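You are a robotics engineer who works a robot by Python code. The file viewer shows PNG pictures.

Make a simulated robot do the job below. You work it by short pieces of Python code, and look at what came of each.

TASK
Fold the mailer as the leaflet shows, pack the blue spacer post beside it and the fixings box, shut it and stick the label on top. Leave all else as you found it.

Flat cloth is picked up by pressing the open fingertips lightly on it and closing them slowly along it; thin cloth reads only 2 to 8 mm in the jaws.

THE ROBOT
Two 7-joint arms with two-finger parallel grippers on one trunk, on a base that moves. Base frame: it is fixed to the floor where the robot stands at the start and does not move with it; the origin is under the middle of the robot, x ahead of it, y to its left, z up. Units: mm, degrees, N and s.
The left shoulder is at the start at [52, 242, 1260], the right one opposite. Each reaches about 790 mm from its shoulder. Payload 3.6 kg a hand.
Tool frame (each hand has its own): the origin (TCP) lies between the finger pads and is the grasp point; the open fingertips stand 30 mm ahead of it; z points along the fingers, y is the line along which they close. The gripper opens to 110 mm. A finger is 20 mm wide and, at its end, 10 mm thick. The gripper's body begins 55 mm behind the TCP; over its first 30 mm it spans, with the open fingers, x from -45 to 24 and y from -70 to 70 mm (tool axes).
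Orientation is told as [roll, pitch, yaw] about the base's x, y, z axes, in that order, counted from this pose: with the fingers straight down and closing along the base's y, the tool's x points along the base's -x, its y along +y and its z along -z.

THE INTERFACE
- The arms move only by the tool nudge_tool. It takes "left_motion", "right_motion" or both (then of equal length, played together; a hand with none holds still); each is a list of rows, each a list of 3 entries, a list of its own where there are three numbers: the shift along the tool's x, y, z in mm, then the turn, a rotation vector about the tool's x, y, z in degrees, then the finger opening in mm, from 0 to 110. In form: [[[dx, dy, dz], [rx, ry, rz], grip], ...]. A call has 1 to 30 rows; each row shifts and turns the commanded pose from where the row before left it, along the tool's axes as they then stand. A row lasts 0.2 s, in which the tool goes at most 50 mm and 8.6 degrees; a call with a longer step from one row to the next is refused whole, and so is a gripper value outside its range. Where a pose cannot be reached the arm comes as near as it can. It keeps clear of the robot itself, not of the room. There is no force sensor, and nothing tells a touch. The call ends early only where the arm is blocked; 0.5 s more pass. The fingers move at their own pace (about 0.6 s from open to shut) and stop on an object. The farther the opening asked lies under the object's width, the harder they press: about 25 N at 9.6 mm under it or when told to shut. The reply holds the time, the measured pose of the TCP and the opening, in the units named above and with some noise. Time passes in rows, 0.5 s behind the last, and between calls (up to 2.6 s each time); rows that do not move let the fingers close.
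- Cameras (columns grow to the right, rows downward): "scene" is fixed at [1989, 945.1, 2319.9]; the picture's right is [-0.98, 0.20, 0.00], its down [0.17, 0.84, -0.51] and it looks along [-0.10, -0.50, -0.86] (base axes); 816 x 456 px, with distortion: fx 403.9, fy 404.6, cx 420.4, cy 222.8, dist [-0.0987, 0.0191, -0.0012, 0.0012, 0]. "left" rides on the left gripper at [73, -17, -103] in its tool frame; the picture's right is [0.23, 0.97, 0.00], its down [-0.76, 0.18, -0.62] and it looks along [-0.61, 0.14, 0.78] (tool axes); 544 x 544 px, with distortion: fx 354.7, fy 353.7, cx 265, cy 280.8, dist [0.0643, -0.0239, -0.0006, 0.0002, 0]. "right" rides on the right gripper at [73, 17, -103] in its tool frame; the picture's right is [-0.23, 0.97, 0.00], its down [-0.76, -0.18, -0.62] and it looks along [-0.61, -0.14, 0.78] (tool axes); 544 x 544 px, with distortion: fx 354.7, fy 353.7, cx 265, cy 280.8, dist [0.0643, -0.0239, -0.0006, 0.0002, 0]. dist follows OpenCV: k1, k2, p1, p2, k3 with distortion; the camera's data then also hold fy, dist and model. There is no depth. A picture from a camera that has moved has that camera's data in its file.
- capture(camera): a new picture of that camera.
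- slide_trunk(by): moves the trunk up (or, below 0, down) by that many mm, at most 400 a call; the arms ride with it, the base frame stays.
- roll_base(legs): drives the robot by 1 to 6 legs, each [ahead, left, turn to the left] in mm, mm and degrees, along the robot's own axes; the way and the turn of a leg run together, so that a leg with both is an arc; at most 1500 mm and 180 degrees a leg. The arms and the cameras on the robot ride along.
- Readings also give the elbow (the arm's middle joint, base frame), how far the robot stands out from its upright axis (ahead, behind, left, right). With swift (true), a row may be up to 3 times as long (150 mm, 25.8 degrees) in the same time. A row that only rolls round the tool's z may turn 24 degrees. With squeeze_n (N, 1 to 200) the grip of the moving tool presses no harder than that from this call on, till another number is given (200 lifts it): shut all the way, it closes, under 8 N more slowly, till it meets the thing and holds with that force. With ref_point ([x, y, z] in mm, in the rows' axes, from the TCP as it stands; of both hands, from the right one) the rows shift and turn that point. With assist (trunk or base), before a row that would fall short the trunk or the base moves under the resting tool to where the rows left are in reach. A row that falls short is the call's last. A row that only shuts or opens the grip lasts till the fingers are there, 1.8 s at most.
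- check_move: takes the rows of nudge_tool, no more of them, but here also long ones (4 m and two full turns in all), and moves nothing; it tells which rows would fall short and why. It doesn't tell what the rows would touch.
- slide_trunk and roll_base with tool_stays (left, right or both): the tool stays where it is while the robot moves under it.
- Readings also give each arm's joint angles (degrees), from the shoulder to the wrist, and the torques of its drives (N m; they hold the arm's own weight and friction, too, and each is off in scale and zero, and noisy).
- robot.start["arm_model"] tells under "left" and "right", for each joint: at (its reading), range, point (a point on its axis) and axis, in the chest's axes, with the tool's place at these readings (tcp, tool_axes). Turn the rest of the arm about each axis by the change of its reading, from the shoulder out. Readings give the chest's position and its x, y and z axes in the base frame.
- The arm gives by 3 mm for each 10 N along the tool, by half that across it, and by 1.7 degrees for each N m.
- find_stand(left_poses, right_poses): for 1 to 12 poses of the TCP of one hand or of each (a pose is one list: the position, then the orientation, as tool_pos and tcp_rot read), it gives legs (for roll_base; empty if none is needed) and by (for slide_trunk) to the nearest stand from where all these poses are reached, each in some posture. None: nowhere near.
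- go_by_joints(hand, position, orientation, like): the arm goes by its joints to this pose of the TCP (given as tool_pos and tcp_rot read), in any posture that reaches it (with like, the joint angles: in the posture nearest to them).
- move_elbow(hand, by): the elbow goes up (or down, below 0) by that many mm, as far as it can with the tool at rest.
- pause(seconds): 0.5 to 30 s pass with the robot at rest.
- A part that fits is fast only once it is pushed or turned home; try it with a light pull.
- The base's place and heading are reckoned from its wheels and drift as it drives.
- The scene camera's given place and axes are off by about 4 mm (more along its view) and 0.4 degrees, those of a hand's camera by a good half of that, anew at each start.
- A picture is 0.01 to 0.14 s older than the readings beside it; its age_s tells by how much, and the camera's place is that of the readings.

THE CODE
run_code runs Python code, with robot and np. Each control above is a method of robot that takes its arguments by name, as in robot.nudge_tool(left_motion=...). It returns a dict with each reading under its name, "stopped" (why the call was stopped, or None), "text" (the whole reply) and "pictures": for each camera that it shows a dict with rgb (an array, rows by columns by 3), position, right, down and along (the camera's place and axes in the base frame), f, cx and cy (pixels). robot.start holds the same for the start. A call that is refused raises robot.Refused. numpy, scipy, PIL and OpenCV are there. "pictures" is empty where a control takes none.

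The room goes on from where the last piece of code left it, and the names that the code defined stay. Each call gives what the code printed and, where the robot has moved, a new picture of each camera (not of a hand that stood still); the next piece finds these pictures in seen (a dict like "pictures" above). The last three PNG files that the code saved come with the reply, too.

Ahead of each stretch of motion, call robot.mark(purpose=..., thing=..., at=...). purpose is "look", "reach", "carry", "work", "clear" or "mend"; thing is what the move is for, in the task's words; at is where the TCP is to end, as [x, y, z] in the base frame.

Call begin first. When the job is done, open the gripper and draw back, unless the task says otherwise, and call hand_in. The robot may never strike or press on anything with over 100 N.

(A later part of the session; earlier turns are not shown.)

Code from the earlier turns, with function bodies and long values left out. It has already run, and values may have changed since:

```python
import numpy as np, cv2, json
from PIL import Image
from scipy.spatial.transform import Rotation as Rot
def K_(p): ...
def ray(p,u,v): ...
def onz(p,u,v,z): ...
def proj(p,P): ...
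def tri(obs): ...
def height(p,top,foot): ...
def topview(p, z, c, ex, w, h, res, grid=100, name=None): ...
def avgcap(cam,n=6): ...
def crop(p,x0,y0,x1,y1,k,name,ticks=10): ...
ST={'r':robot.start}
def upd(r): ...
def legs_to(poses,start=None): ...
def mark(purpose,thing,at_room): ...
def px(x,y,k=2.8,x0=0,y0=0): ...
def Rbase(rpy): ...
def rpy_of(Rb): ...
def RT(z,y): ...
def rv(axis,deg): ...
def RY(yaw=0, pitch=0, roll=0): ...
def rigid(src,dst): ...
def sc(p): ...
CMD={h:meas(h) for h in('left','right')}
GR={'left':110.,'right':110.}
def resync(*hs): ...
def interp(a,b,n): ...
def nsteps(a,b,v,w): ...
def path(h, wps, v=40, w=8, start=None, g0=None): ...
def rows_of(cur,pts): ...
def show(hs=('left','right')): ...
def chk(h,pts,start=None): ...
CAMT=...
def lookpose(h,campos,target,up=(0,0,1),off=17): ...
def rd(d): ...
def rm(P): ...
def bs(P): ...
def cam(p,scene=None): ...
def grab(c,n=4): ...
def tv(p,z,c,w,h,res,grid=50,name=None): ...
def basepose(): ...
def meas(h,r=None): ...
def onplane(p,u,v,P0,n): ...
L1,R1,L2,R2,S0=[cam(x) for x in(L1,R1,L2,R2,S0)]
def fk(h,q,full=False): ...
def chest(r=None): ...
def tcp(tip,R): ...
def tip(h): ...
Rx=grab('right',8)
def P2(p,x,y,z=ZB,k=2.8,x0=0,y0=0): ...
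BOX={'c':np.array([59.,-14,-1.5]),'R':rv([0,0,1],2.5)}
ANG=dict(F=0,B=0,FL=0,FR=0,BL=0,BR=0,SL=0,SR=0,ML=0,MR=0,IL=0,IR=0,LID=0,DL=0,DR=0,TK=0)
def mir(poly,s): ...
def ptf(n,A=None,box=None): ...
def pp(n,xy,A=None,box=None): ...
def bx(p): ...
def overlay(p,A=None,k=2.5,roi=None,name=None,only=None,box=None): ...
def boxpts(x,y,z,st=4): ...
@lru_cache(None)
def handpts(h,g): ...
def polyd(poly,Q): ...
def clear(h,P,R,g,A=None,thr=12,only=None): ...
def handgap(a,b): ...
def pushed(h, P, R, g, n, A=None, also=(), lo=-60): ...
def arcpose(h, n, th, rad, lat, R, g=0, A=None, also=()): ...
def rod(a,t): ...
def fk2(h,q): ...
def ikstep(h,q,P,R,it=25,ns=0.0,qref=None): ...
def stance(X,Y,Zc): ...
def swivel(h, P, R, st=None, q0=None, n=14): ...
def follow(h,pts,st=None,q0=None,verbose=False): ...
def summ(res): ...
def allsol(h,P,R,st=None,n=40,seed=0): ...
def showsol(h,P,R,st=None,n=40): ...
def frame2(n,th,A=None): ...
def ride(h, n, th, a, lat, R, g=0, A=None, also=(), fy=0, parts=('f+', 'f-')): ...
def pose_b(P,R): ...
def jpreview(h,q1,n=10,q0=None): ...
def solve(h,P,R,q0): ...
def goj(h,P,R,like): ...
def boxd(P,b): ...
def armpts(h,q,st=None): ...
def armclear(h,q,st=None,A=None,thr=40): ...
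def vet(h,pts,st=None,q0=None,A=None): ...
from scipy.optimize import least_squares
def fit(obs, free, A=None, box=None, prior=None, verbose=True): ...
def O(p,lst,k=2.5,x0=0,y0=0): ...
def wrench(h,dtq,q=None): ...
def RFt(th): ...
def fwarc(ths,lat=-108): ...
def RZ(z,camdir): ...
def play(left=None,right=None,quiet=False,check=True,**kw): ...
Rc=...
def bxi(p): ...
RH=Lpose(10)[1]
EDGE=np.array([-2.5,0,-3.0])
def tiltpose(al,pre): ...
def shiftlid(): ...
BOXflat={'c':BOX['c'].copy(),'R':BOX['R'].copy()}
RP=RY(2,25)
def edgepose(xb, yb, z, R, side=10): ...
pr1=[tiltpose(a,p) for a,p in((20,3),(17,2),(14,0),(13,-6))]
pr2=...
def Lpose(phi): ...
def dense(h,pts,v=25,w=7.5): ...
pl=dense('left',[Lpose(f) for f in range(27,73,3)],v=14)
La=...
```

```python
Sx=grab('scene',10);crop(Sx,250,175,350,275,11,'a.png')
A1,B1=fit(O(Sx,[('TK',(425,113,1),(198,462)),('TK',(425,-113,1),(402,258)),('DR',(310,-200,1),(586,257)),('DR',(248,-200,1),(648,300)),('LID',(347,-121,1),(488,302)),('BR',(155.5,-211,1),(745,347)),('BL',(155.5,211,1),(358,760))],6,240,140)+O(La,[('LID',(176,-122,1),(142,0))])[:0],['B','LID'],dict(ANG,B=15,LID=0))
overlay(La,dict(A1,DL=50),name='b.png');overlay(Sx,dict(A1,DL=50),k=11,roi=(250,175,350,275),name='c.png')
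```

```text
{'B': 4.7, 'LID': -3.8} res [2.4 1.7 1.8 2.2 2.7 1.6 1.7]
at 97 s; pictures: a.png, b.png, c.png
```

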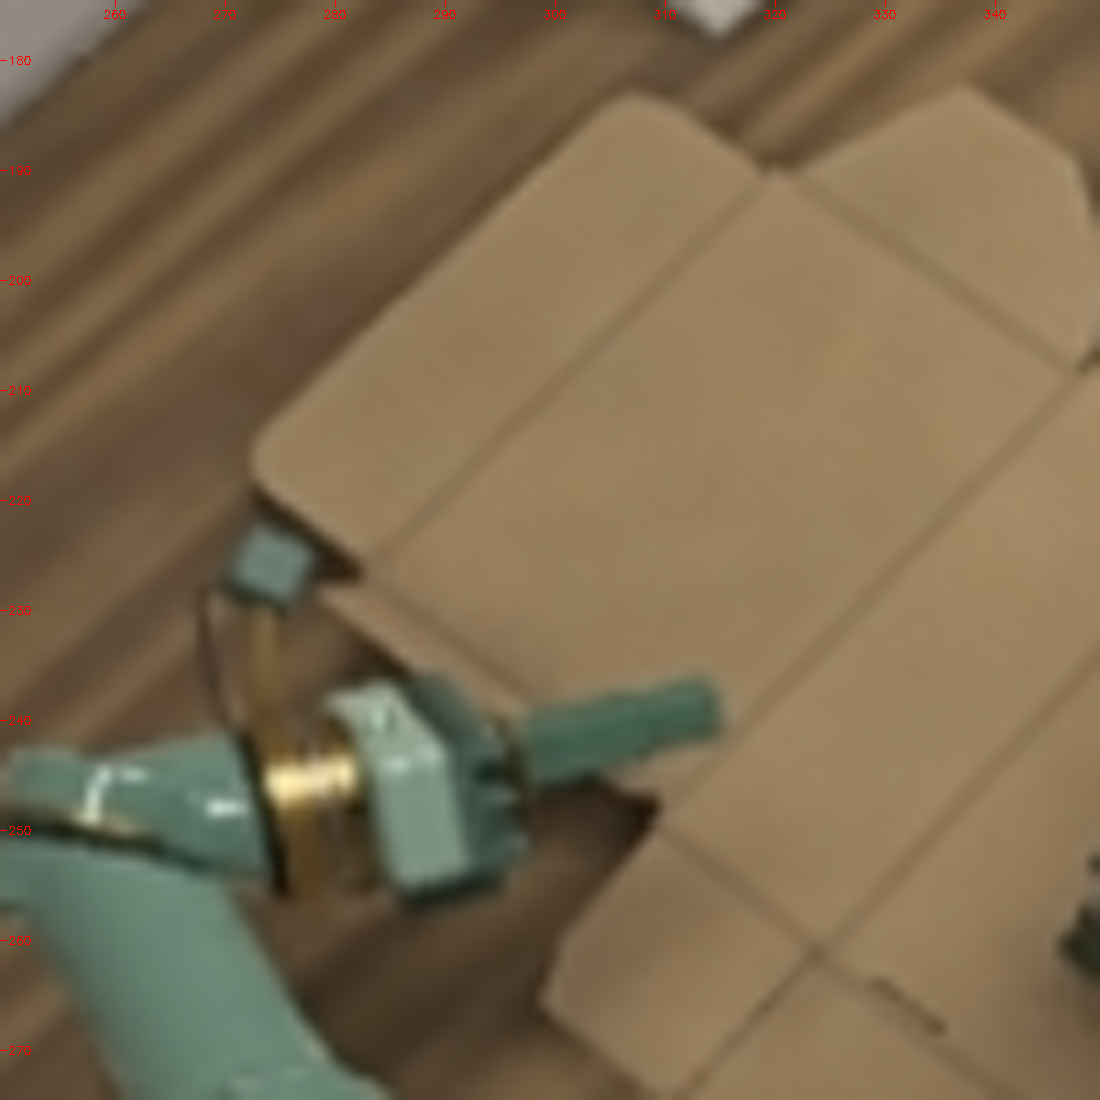

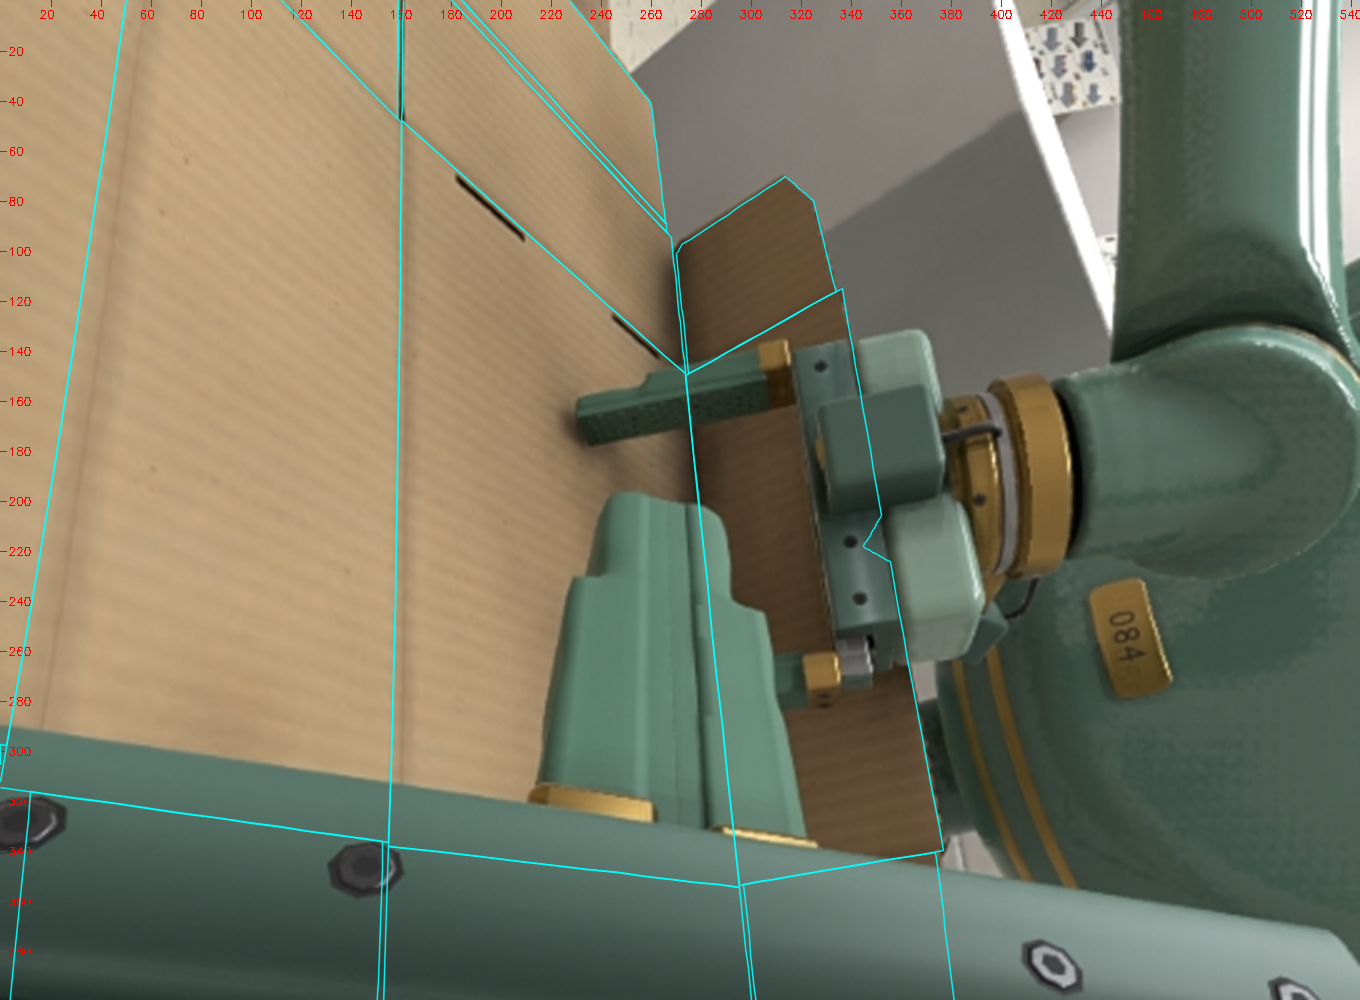

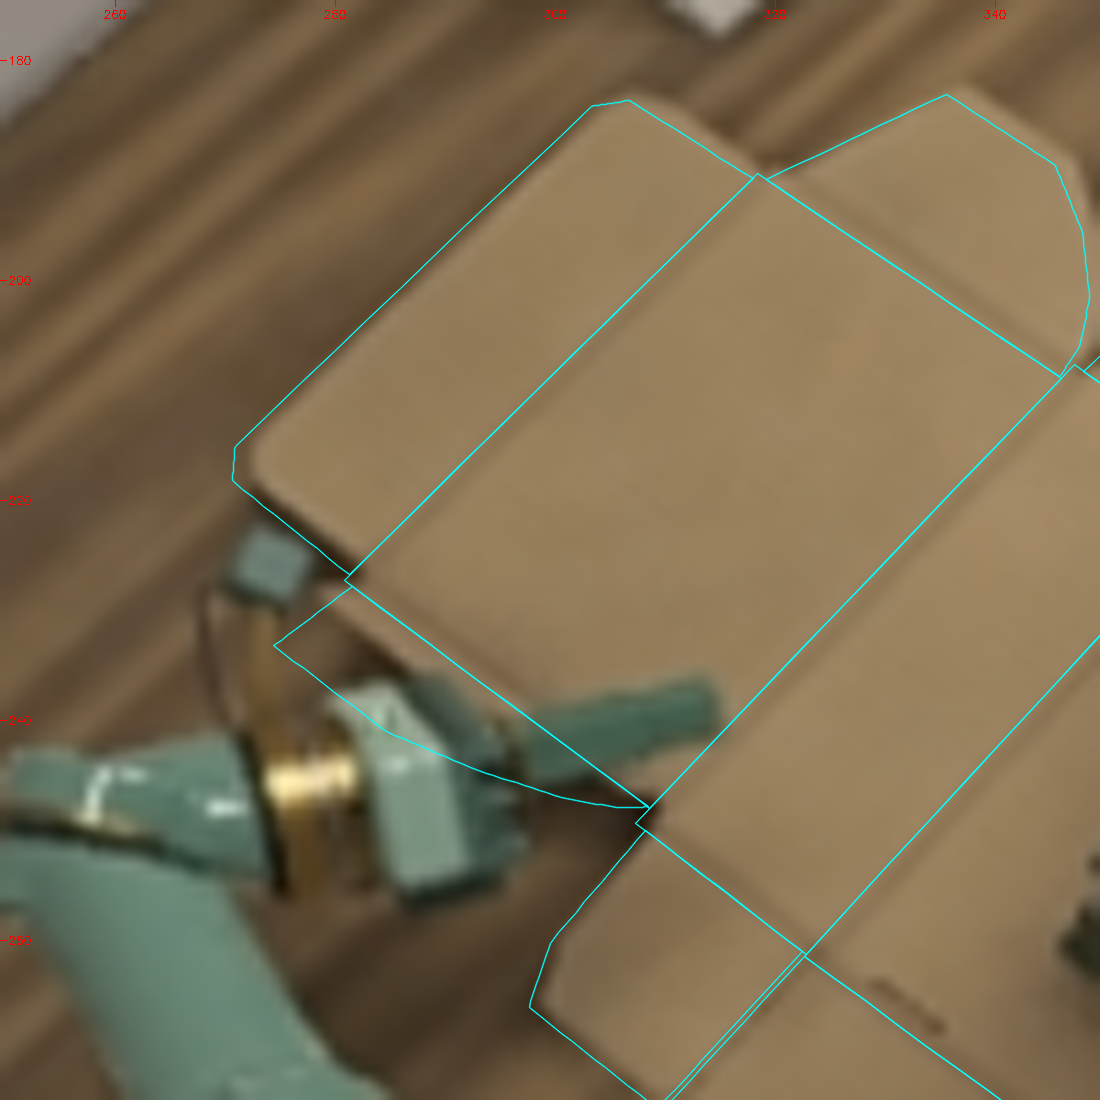

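```python
ANG.update(B=8,LID=-7,DL=66)
def flappose(A,xb=245,dep=46,beta=20,back=0,n='DL',s=1):
    Rn,T=ptf(n,A);b=np.radians(beta)
    z=Rn@[np.sin(b),-s*np.cos(b),0];x=Rn@[np.cos(b),s*np.sin(b),0];R=np.stack([x,np.cross(z,x),z],1)
    return T+Rn@[xb,s*(122+dep),0]-back*z,R
resync('left')
P,R=flappose(ANG,back=85);print(P,R)
pl=path('left',[(CMD['left'][0]+[10,10,32],None,0),(P,R,50)],v=25,w=8)
print(vet('left',pl),[clear('left',*p,thr=10) for p in pl])
def foldA(B): return dict(ANG,B=B,LID=float(np.interp(B,[8,35,95,135],[-7,3,0,-18])),DL=float(np.interp(B,[8,20,75,105,135],[66,62,25,0,-36])))
seq=[(*flappose(foldA(B)),0) for B in np.arange(8,136,4)]
full=pl+dense('left',seq)
q=follow('left',pl)[-1][4]
print(vet('left',path('left',seq,start=(P,R)),None,q))
for r_,B in zip(follow('left',seq,None,q)[::4],np.arange(8,136,16)): print(B,round(r_[0],1),r_[3].round(),r_[4].round(),clear('left',*flappose(foldA(B)),2,foldA(B),thr=8,only=['BL','LID','SL','IL','TK']))
mark('mend','mailer back wall',P)
if play(pl):
    La=grab('left',3);overlay(La,name='a.png')
```

```text
[251.3 163.9 126.1] [[ 0.9  0.   0.4]
 [ 0.2 -0.9 -0.4]
 [ 0.3  0.4 -0.9]]
maxerr 0.0 margin 35 (j4) elbY 334..438 elbZ 297..354 qend [  80.   40.  -91.   87. -119.   54.   41.] {'wall': 49} [{}, {}, {}, {}, {}, {}, {}, {}, {}, {}, {}, {}, {}]
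maxerr 3.6 margin 0 (j5) elbY 364..466 elbZ 218..341 qend [  67.   36. -100.   63. -150. -116.   73.] {'DL': 60, 'wall': 21, 'table': 42, 'IL': 49}
8 0.0 [ -7. 364. 313.] [  74.   28.  -91.   67. -115.   47.   35.] {}
24 0.0 [-56. 427. 295.] [  65.   41.  -84.   92. -153.   33.   66.] {}
40 0.0 [-140.  441.  223.] [  36.   43.  -54.  100. -162.   16.   54.] {}
56 0.0 [-162.  457.  225.] [  31.   47.  -55.   99. -146.  -13.   44.] {}
72 0.0 [-156.  466.  240.] [  36.   50.  -65.   93. -142.  -42.   49.] {}
88 0.0 [-137.  460.  246.] [  42.   49.  -73.   84. -144.  -69.   56.] {}
104 0.0 [-111.  450.  255.] [  49.   46.  -81.   76. -145.  -88.   61.] {}
120 0.0 [-71. 426. 272.] [  59.   41.  -91.   67. -147. -107.   70.] {}
left pos [253.6 164.2 127. ] err [2.3 0.2 0.9] rerr [ 0.2 -0.1 -0. ] w 50.2 elb [-30.3 421.3 350.3] q [78.9, 40.1, -88.1, 86.6, -120.4, 55.9, 39.7] tq [16.44, 1.21, 6.68, 1.65, -0.08, -0.32, 0.0]
at 100 s; pictures: scene, left, a.png
```

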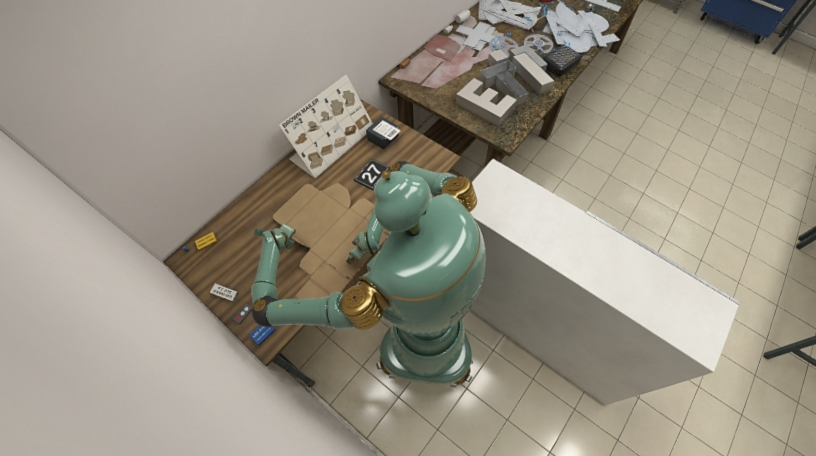

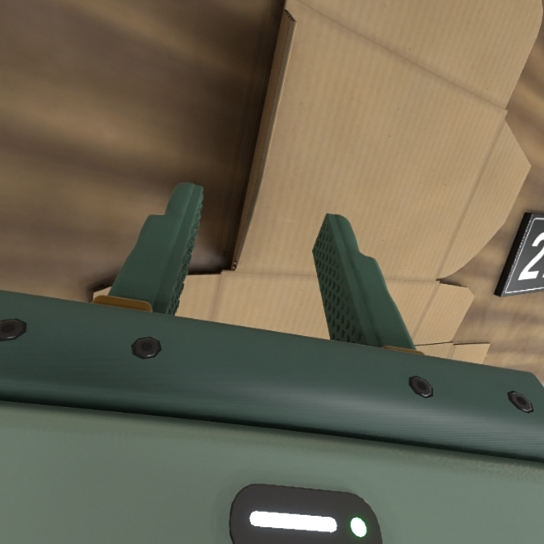

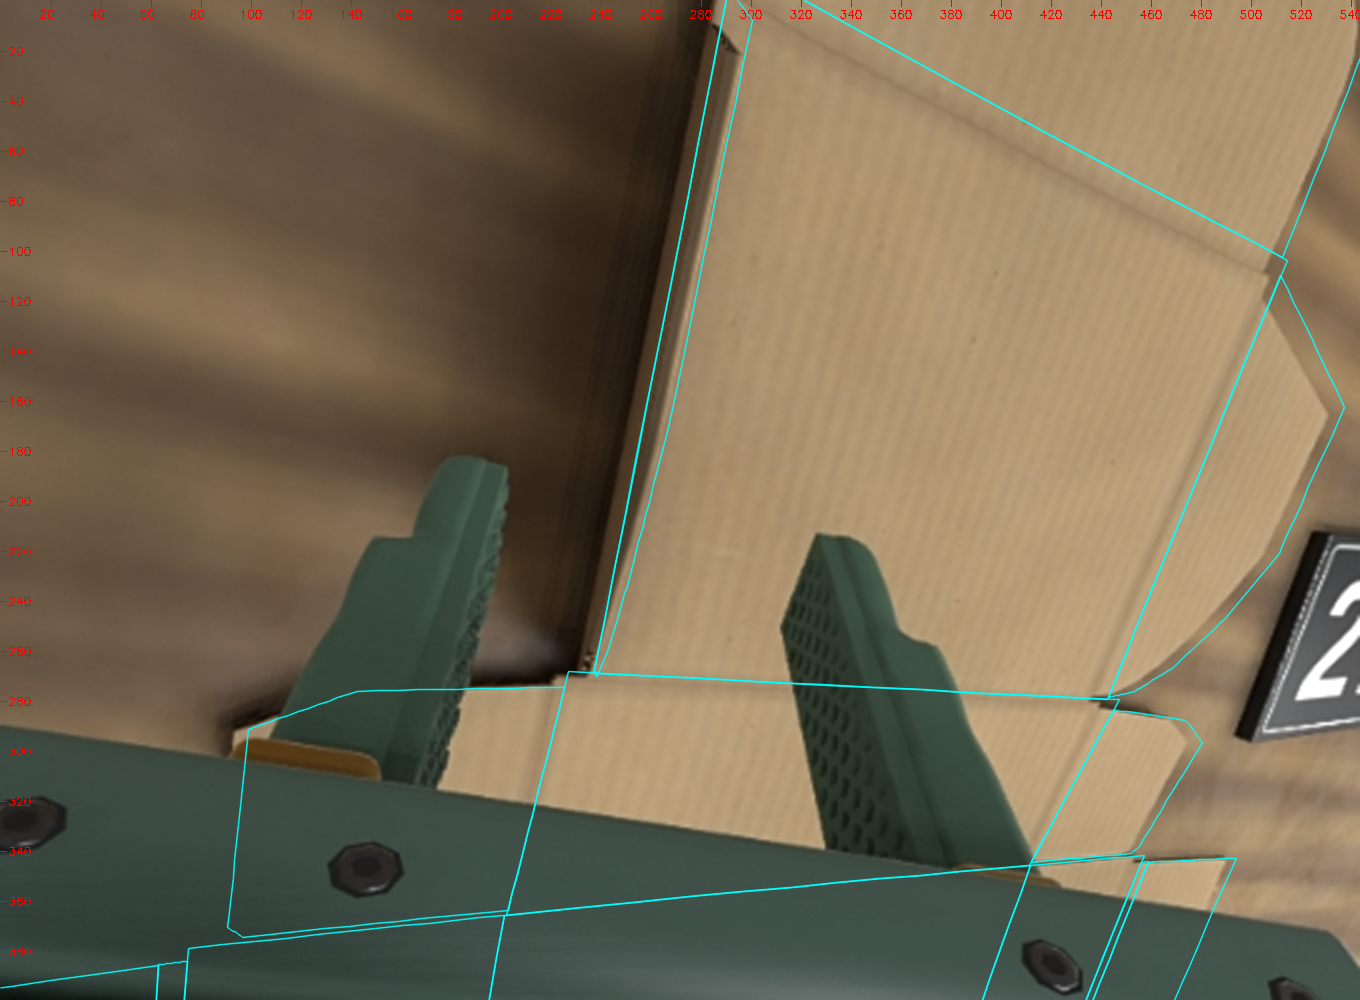

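```python
ob=O(La,[('DL',(310,200,0),(733,50)),('LID',(176,122,1),(590,676)),('B',(176,130,1),(553,677)),('LID',(347,-122,1),(1268,275)),('DR',(310,-200,1),(1328,415)),('LID',(176.5,-122,1),(1092,697)),('floor',(88,-130.5,1),(1134,860))][:6]+[('BR',(155.5,-211,1),(1187,745)),('BR',(93,-211,1),(1130,848)),('BL',(155.5,211,1),(232,732))])
A1,B1=fit(ob,['x','y','yaw','B','LID','DL'])
def foldA(B,d30): return dict(ANG,B=B,LID=float(np.interp(B,[8,35,95,135],[-7,3,0,-18])),DL=float(np.interp(B,[8,14,32,60,105,135],[65,52,d30,0,0,-36])))
for xb,beta in((240,0),(235,8),(240,14),(245,20)):
  for d30 in(8,18):
    seq=path('left',[(*flappose(foldA(B,d30),xb,44,beta),0) for B in [8,11,14,20,26,32,40,50,60,75,90,105,115,125,135]],v=15,w=4)
    res=follow('left',seq);Q=np.array([r_[4] for r_ in res])
    print(xb,beta,d30,vet('left',seq),'q6',Q[:,5].min().round(),Q[:,5].max().round(),'q4min',Q[:,3].min().round(),'q7',Q[:,6].min().round(),Q[:,6].max().round())
```

```text
{'x': 40.6, 'y': -13.7, 'yaw': 1.8, 'B': 4.2, 'LID': -2.9, 'DL': 67.6} res [0.1 4.9 1.  2.1 0.4 1.8 0.9 3.2 1.2]
240 0 8 maxerr 1637.2 margin 0 (j4) elbY 96..411 elbZ 144..367 qend [  51.  -20.  -53.    2.  -75.  164. -172.] {'DL': 4, 'table': -47, 'LID': 25, 'IL': -11} q6 18.0 164.0 q4min 2.0 q7 -172.0 34.0
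240 0 18 maxerr 0.0 margin 18 (j7) elbY 304..449 elbZ 211..344 qend [  47.   41.  -57.   81.  -83.  104. -154.] {'DL': 54, 'wall': 38} q6 56.0 104.0 q4min 41.0 q7 -154.0 34.0
235 8 8 maxerr 0.0 margin 9 (j7) elbY 339..426 elbZ 192..343 qend [  46.   36.  -55.   72.  -85.  116. -163.] {'DL': 58, 'table': 43} q6 46.0 116.0 q4min 33.0 q7 -163.0 37.0
235 8 18 maxerr 0.0 margin 9 (j7) elbY 344..425 elbZ 191..343 qend [  46.   35.  -55.   72.  -86.  116. -163.] {'DL': 58, 'table': 59} q6 44.0 116.0 q4min 52.0 q7 -163.0 37.0
240 14 8 maxerr 0.0 margin 3 (j7) elbY 342..415 elbZ 181..342 qend [  45.   33.  -54.   68.  -88.  124. -169.] {'DL': 58, 'table': 37} q6 37.0 124.0 q4min 37.0 q7 -169.0 38.0
240 14 18 maxerr 0.0 margin 3 (j7) elbY 356..415 elbZ 180..342 qend [  45.   33.  -54.   68.  -88.  124. -169.] {'DL': 58, 'table': 46} q6 35.0 124.0 q4min 51.0 q7 -169.0 38.0
245 20 8 maxerr 9.6 margin 0 (j7) elbY 341..416 elbZ 172..341 qend [  45.   30.  -53.   63.  -90.  132. -172.] {'DL': 58, 'table': 28, 'IL': 49} q6 28.0 132.0 q4min 41.0 q7 -172.0 40.0
245 20 18 maxerr 9.6 margin 0 (j7) elbY 355..416 elbZ 171..341 qend [  45.   30.  -53.   63.  -90.  132. -172.] {'DL': 58, 'table': 34, 'IL': 49} q6 26.0 132.0 q4min 50.0 q7 -172.0 40.0
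at 100 s; pictures: none, as the robot has not moved
```

```python
def toolcam(h,p,dt=np.zeros(3),dr=np.zeros(3)):
    o,C=CAMT[h];C=C@Rot.from_rotvec(np.radians(dr)).as_matrix();return dict(p,position=o+dt,right=C[:,0],down=C[:,1],along=C[:,2])
ims=[]
for h,p,g in(('left',L2,55),('right',Rx,55),('left',La,25.1)):
    P=np.array([[x,y,z] for y in(-g,g) for x,z in((10,30),(-10,30),(10,0),(-10,0))]);uv=proj(toolcam(h,p),P);print(h,uv[[0,1,4,5]].ravel())
    row=[]
    for i in(0,4):
        x0,y0=int(uv[i,0])-30,int(uv[i,1])-15;c=crop(p,x0,y0,x0+60,y0+75,7,None,10)
        for a in uv[i:i+4]: cv2.circle(c,tuple(np.round((a-[x0,y0]+.5)*7).astype(int)),3,(255,0,255),-1)
        row.append(c)
    ims.append(np.vstack(row))
Image.fromarray(np.hstack(ims)).save('a.png')
```

```text
left [129.5 175.9 130.2 220.9 393.7 231.5 374.2 268. ]
right [130.2 227.9 150.6 265.2 398.6 169.5 398.2 216. ]
left [207.7 192.9 202.  235.  327.2 218.  312.5 256.3]
at 100 s; pictures: a.png
```

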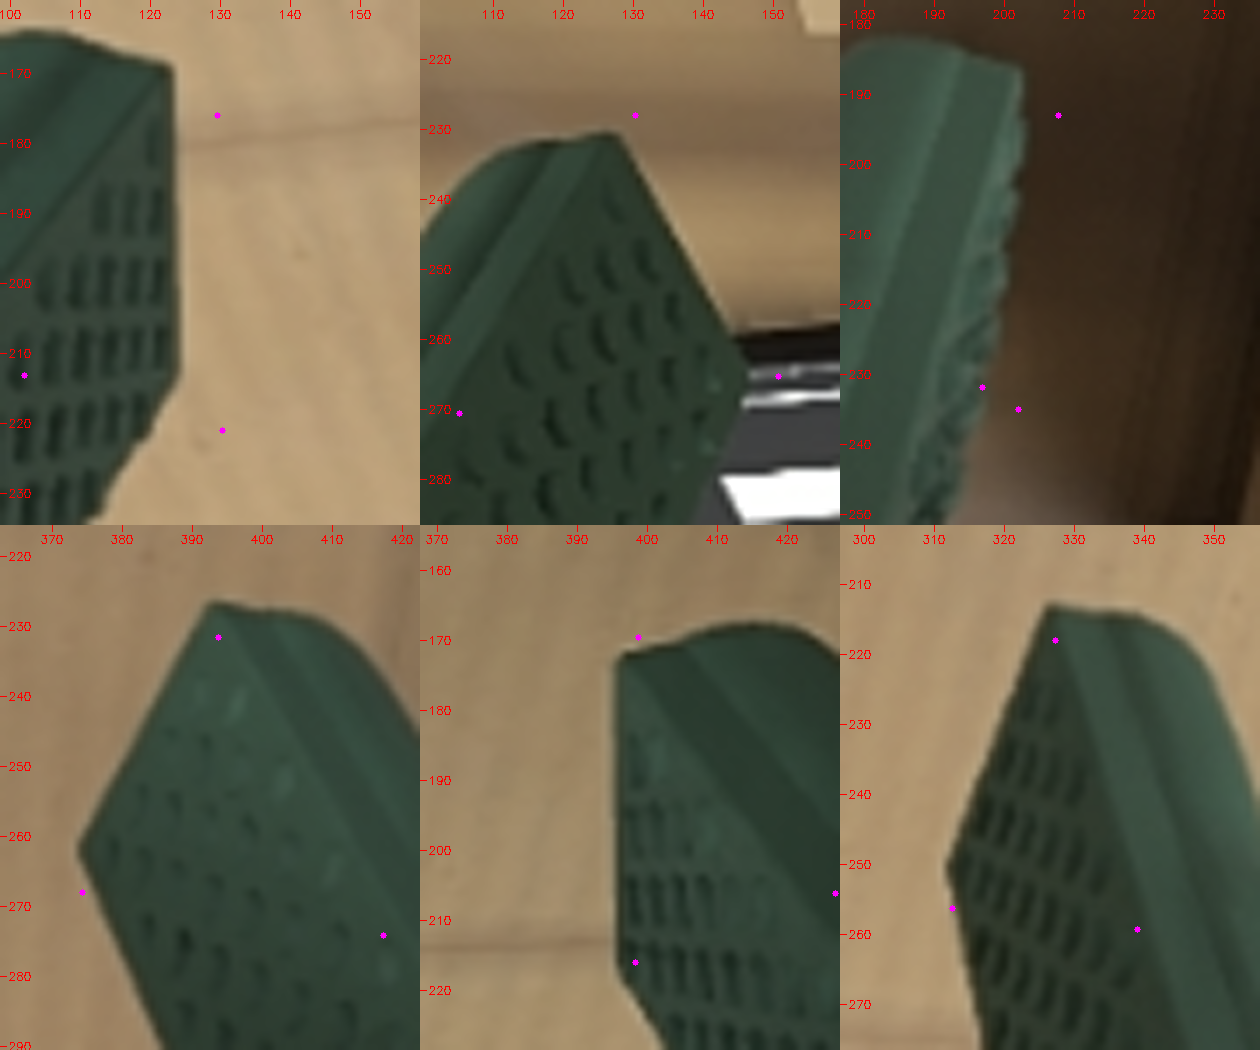

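```python
def corr(p,h,x):
    C=np.stack([p['right'],p['down'],p['along']],1);Rt=C@CAMT[h][1].T;C2=C@Rot.from_rotvec(np.radians(x[3:6])).as_matrix()
    return dict(p,position=p['position']+Rt@x[:3],right=C2[:,0],down=C2[:,1],along=C2[:,2])
FT={'left':[((10,-54.95,30),(123.5,168.5)),((-10,-54.95,30),(124.3,214.5)),((10,54.95,30),(392.5,226.3)),((-10,54.95,30),(373.5,262)),((10,-25.1,30),(203,186)),((10,25.1,30),(326,212.7)),((-10,25.1,30),(311.5,250.5))],
    'right':[((10,-54.95,30),(127.5,230)),((-10,-54.95,30),(147.5,265)),((10,54.95,30),(395.3,172)),((-10,54.95,30),(395.5,217.5))]}
sh=[((831,353),(875,520)),((835,436),(878,625)),((843,553),(885,765)),((847,616),(888,838)),((837,286),(885,432)),((858,657),(900,884)),((1063,254),(1224,389)),((1053,37),(1240,78)),((985,9),(1133,32)),((823,15),(873,44)),((1226,601),(1408,823)),((429,76),(260,134)),((489,68),(353,123))]
lr=[((219,368),(1072,301)),((256,426),(1104,348)),((114,120),(986,87)),((16,391),(878,428))]
def f(x):
    xl,xr=x[:6],x[6:];out=[]
    for h,xx,p in(('left',xl,L2),('right',xr,Rx)):
        c=toolcam(h,p,xx[:3],xx[3:]);out+=[(proj(c,P)[0]-uv)/0.7 for P,uv in FT[h]];out+=[xx[:3]/2,xx[3:]/0.3]
    a,b,c=corr(L1,'left',xl),corr(L2,'left',xl),corr(R1,'right',xr)
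    out+=[(P2(a,*u)-P2(b,*v))[:2]/1.2 for u,v in sh];out+=[(P2(a,*u)-P2(c,*v))[:2]/1.2 for u,v in lr]
    return np.concatenate(out)
s_=least_squares(f,np.zeros(12));np.set_printoptions(precision=2);print(s_.x,np.sqrt(np.mean(s_.fun**2)));np.set_printoptions(precision=1)
CC={'left':s_.x[:6],'right':s_.x[6:]}
def grab(c,n=3):
    p=cam(avgcap(c,n));return p if c=='scene' else corr(p,c,CC[c])
La2=corr(La,'left',CC['left'])
A1,B1=fit([(La2,*o[1:]) for o in ob],['x','y','yaw','B','LID','DL'])
Rc2=corr(Rc,'right',CC['right'])
_=fit(O(Rc2,[('floor',(27.7,-125.7,1),(897,566)),('floor',(63,-125.7,1),(901,650)),('floor',(-28,-125.7,1),(891,401)),('floor',(88,-130.5,1),(890,704)),('IR',(-79.8,-311.5,1),(170,356)),('IR',(79.8,-311.5,1),(414,766)),('SR',(87,-220,1),(650,740)),('F',(-174,-130,0),(961,269)),('FR',(-155.5,-211,0),(497,346))]),['x','y','yaw','F'])
overlay(La2,A1,box=B1,name='a.png')
```

```text
[-3.7   0.66  0.45  0.22  0.47  0.17 -0.3   0.73 -0.02  0.28  0.15 -0.11] 0.7605968168747799
{'x': 39.2, 'y': -17.5, 'yaw': 2.0, 'B': 4.3, 'LID': -2.2, 'DL': 66.4} res [0.4 4.3 0.8 2.4 0.8 1.7 0.5 2.3 2.1]
{'x': 42.7, 'y': -15.1, 'yaw': 2.2, 'F': 89.1} res [0.1 0.1 0.4 0.3 1.3 0.4 0.4 1.1 2. ]
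at 100 s; pictures: a.png
```

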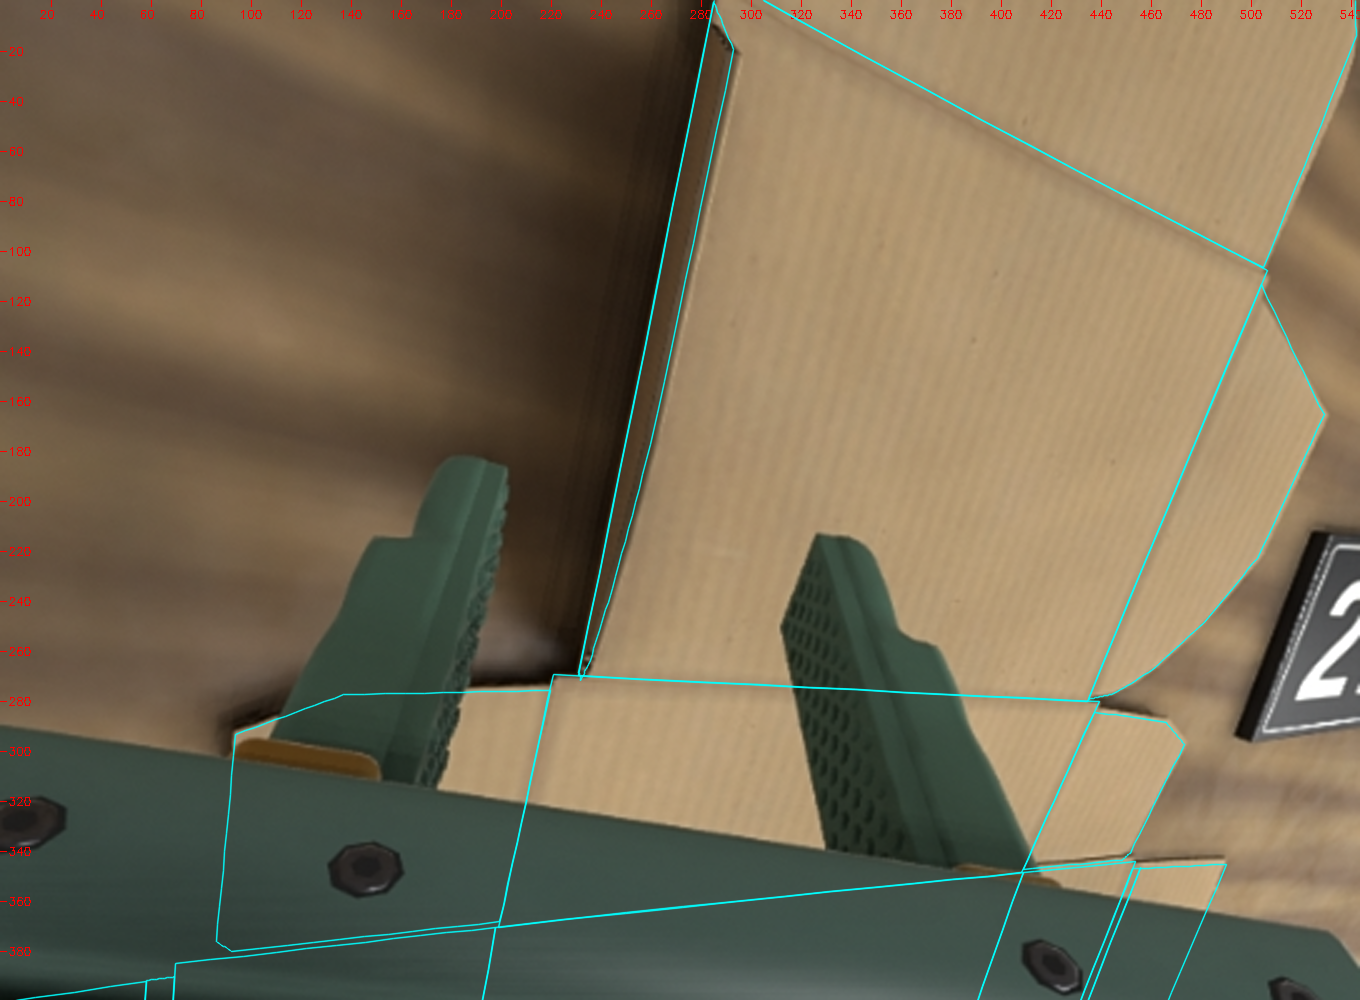

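```python
BOX.update(c=np.array([40.,-17.2,-2.]),R=rv([0,0,1],2.0));ANG.update(B=4.3,LID=-2.2,DL=67)
def foldA(B): return dict(ANG,B=B,LID=float(np.interp(B,[4.3,35,95,135],[-2.2,2,0,-18])),DL=float(np.interp(B,[4.3,12,32,60,105,135],[67,52,18,0,0,-34])))
def fp(B,g=0):
    A=foldA(B);P,R=flappose(A,238,44,3);Rn,_=ptf('LID',A);return P+Rn[:,0]*np.interp(B,[4,60],[0,0.8]),R,g
resync('left');GR['left']=50.
P,R,_=fp(4.3)
pl=path('left',[(P-50*R[:,2],R,30),(P,R,30,14)],v=20,w=6)
print([clear('left',*p,thr=6) for p in pl])
mark('mend','mailer back wall',P)
if play(pl+[(P,R,0)]*4):
    seq=path('left',[fp(B) for B in [8,12,17,22,27,32,38,45,52,60]],v=10,w=4);print(vet('left',seq))
    mark('work','mailer back wall',seq[-1][0])
    if ST['r']['left_width']>0.3 and play(seq):
        show(['right'])
        La=grab('left',3);overlay(La,foldA(60),name='a.png');Sx=grab('scene',4);overlay(Sx,foldA(60),k=6,roi=(240,140,420,320),name='b.png')
```

```text
[{}, {}, {}, {}, {}, {}, {}]
left pos [270.1 129.6  45.7] err [-1.2 -0.6 -1.7] rerr [ 0.1  0.2 -0.1] w 2.4 elb [  4.9 326.9 316.4] q [74.9, 20.6, -88.7, 51.7, -101.2, 65.6, 8.5] tq [18.02, 0.46, 4.92, 1.45, 0.34, -0.02, 0.02]
maxerr 0.0 margin 46 (j2) elbY 338..402 elbZ 220..313 qend [  45.   30.  -46.   55.  -60.   89. -105.] {'DL': 59}
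left pos [195.3 155.1 128.6] err [-0.6  0.8 -1.5] rerr [0.  0.  0.2] w 2.4 elb [-88.7 383.9 217.3] q [44.6, 30.7, -46.0, 55.7, -60.1, 88.3, -104.6] tq [14.55, 3.73, 4.52, 5.38, 1.24, 1.41, 0.14]
right pos [30.8 -0.7 30.7] err [0.5 1.4 5.3] rerr [-0.1 -0.5  0.3] w 109.9 elb [   5.4 -276.3  294. ] q [73.3, 11.5, -111.9, 109.8, 63.8, -99.5, 140.3] tq [6.69, -0.21, 1.73, 1.08, 1.09, 1.41, 0.18]
at 109 s; pictures: scene, left, a.png, b.png
```

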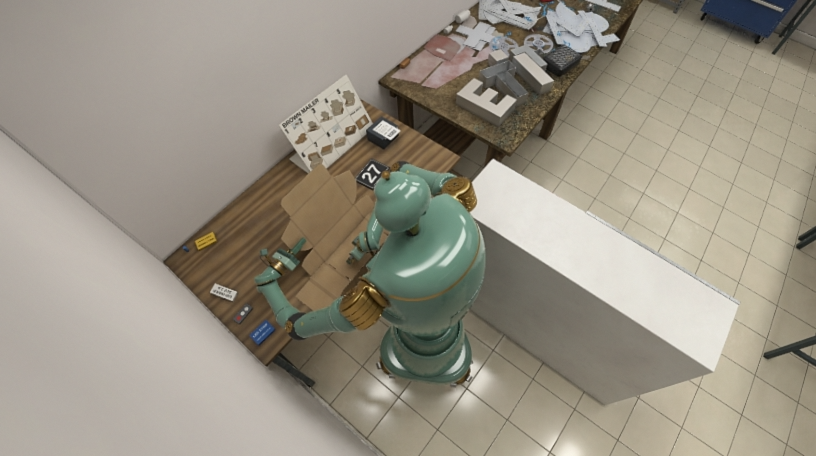

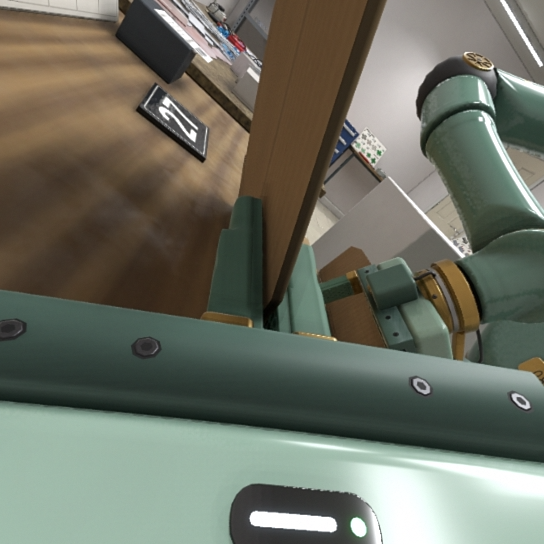

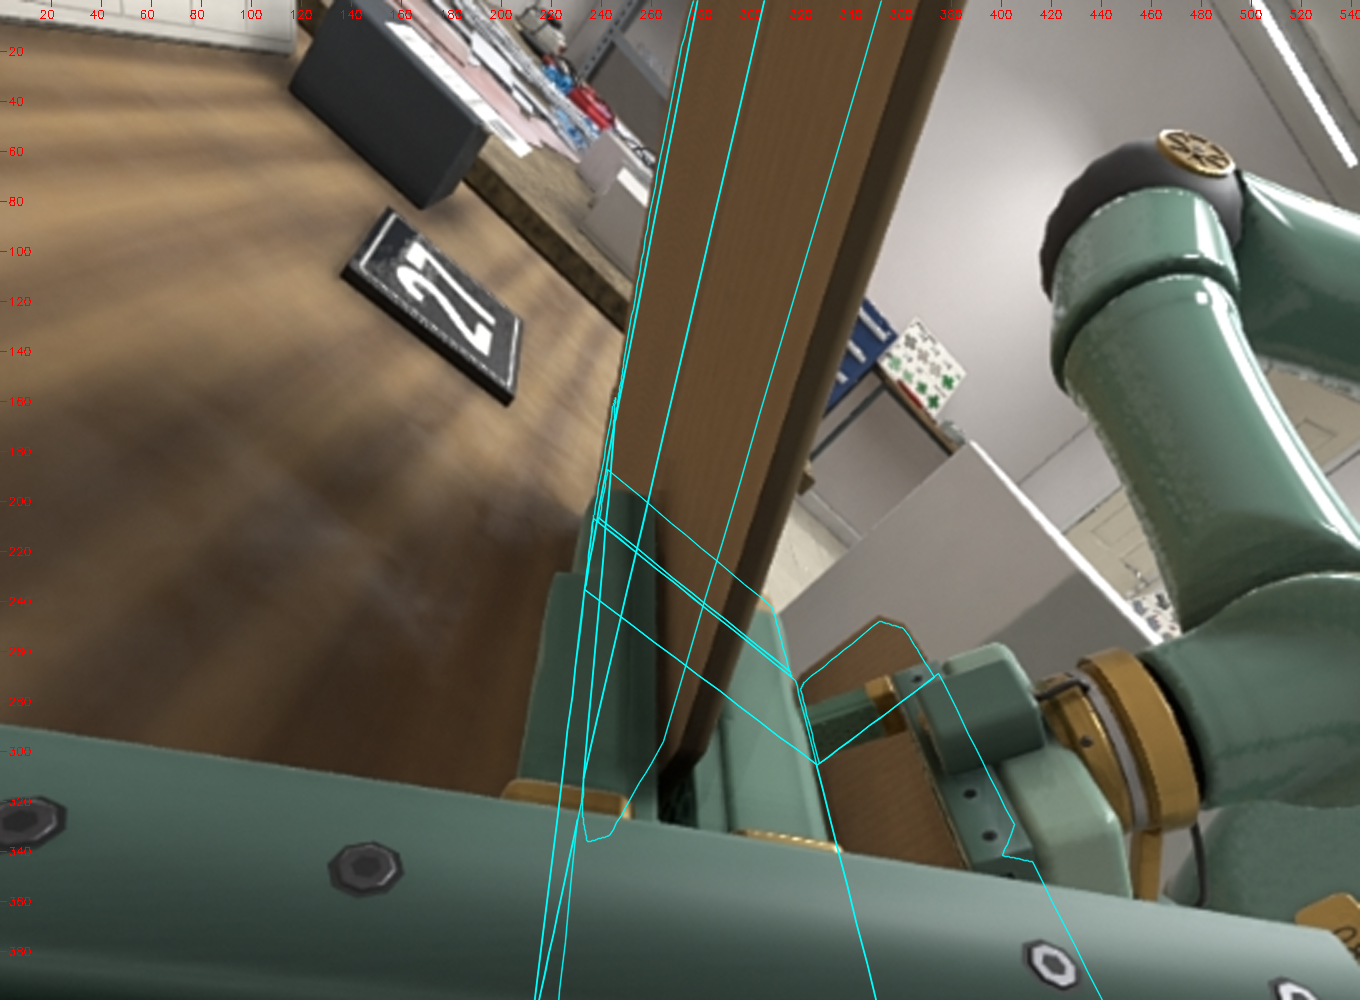

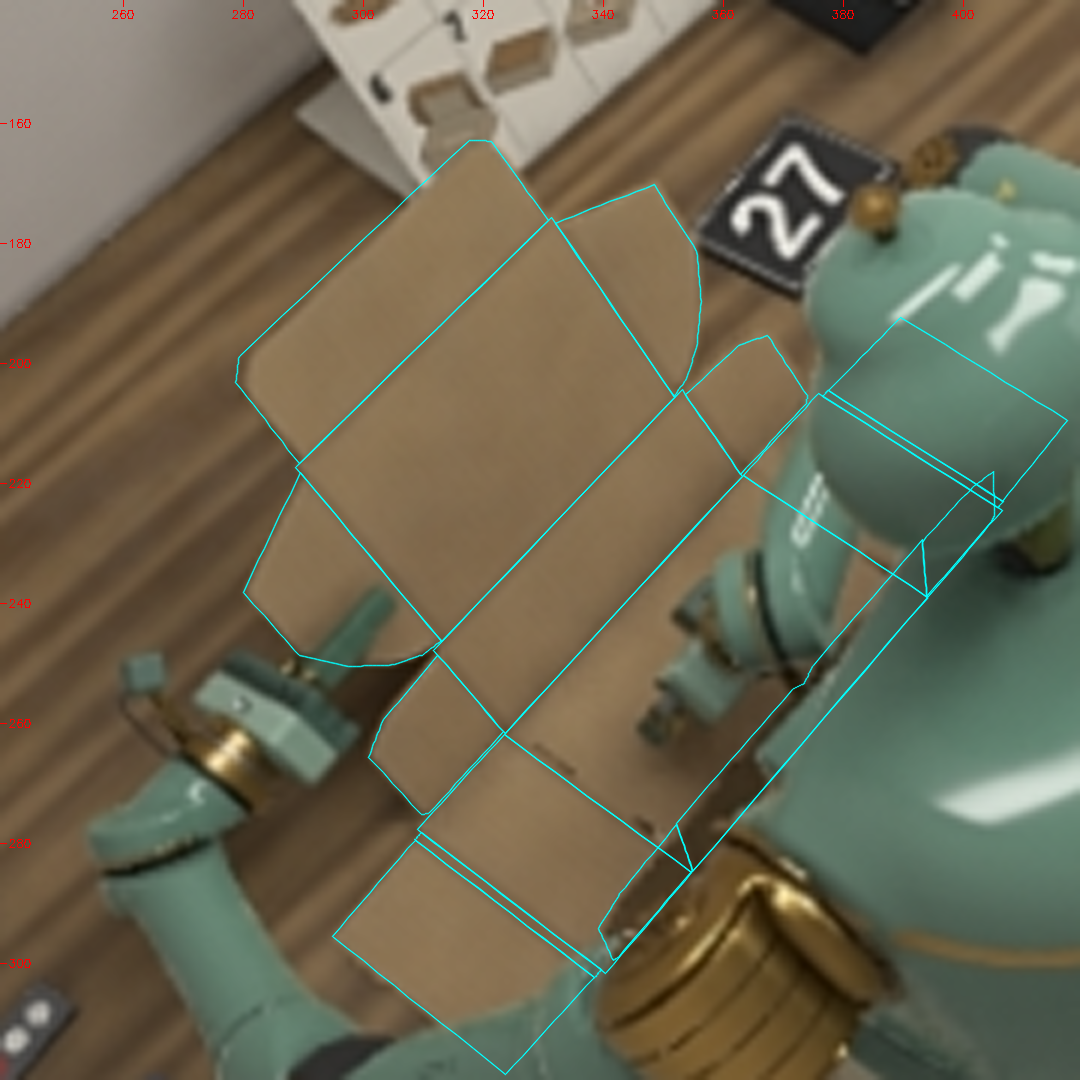

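```python
def foldA(B): return dict(ANG,B=B,LID=float(np.interp(B,[35,100,135],[2,0,-19])),DL=float(np.interp(B,[60,100,135],[0,0,-22])))
def fp(B,g=0,A=None):
    A=A or foldA(B);P,R=flappose(A,238,44,3);Rn,_=ptf('LID',A);return P+Rn[:,0]*0.6,R,g
seq=path('left',[fp(B) for B in [68,76,84,92,100,108,115,122,128,134]],v=12,w=4.5);print(vet('left',seq))
for B in(115,125,134): print(B,clear('right',*meas('right'),110,foldA(B),thr=15,only=['LID','TK','DR','DL','B']),armclear('right',ST['r']['right_joint angles'],A=foldA(B)))
mark('work','mailer back wall',seq[-1][0])
if play(seq):
    show(['right'])
    La=grab('left',3);overlay(La,foldA(134),name='a.png');Sx=grab('scene',4);overlay(Sx,foldA(134),k=6,roi=(240,140,420,320),name='b.png')
```

```text
maxerr 0.0 margin 20 (j7) elbY 393..442 elbZ 202..218 qend [  33.   43.  -46.   86.  -74.   94. -152.] {'wall': 45}
115 {'f+:table': 1.7, 'f-:table': 1.9} {'LID': 4, 'TK': 2, 'DR': 3}
125 {'f+:table': 1.7, 'f-:table': 1.9, 'body:LID': 13.8} {'LID': -18, 'TK': -25, 'DR': -13}
134 {'f+:table': 1.7, 'f-:table': 1.9, 'body:LID': -0.2, 'wrist:LID': -0.6, 'wrist:TK': -0.7} {'LID': -26, 'TK': -42, 'DR': -17}
left pos [ 48.2 146.5 130.5] err [1.3 0.3 5.1] rerr [-0.2  0.9  0.8] w 3.7 elb [-148.8  447.4  220.9] q [33.3, 43.3, -46.0, 86.3, -72.7, 93.5, -150.4] tq [4.51, 4.32, -0.74, 3.76, -1.34, 0.49, -0.54]
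right pos [32.  -1.7 30.7] err [1.7 0.4 5.3] rerr [ 0.  -0.6  1.1] w 109.8 elb [   7.7 -277.   293.6] q [73.3, 11.6, -112.1, 109.8, 63.2, -99.0, 139.6] tq [7.24, -0.56, 3.27, 1.05, 1.3, 1.48, 0.42]
at 113 s; pictures: scene, left, a.png, b.png
```

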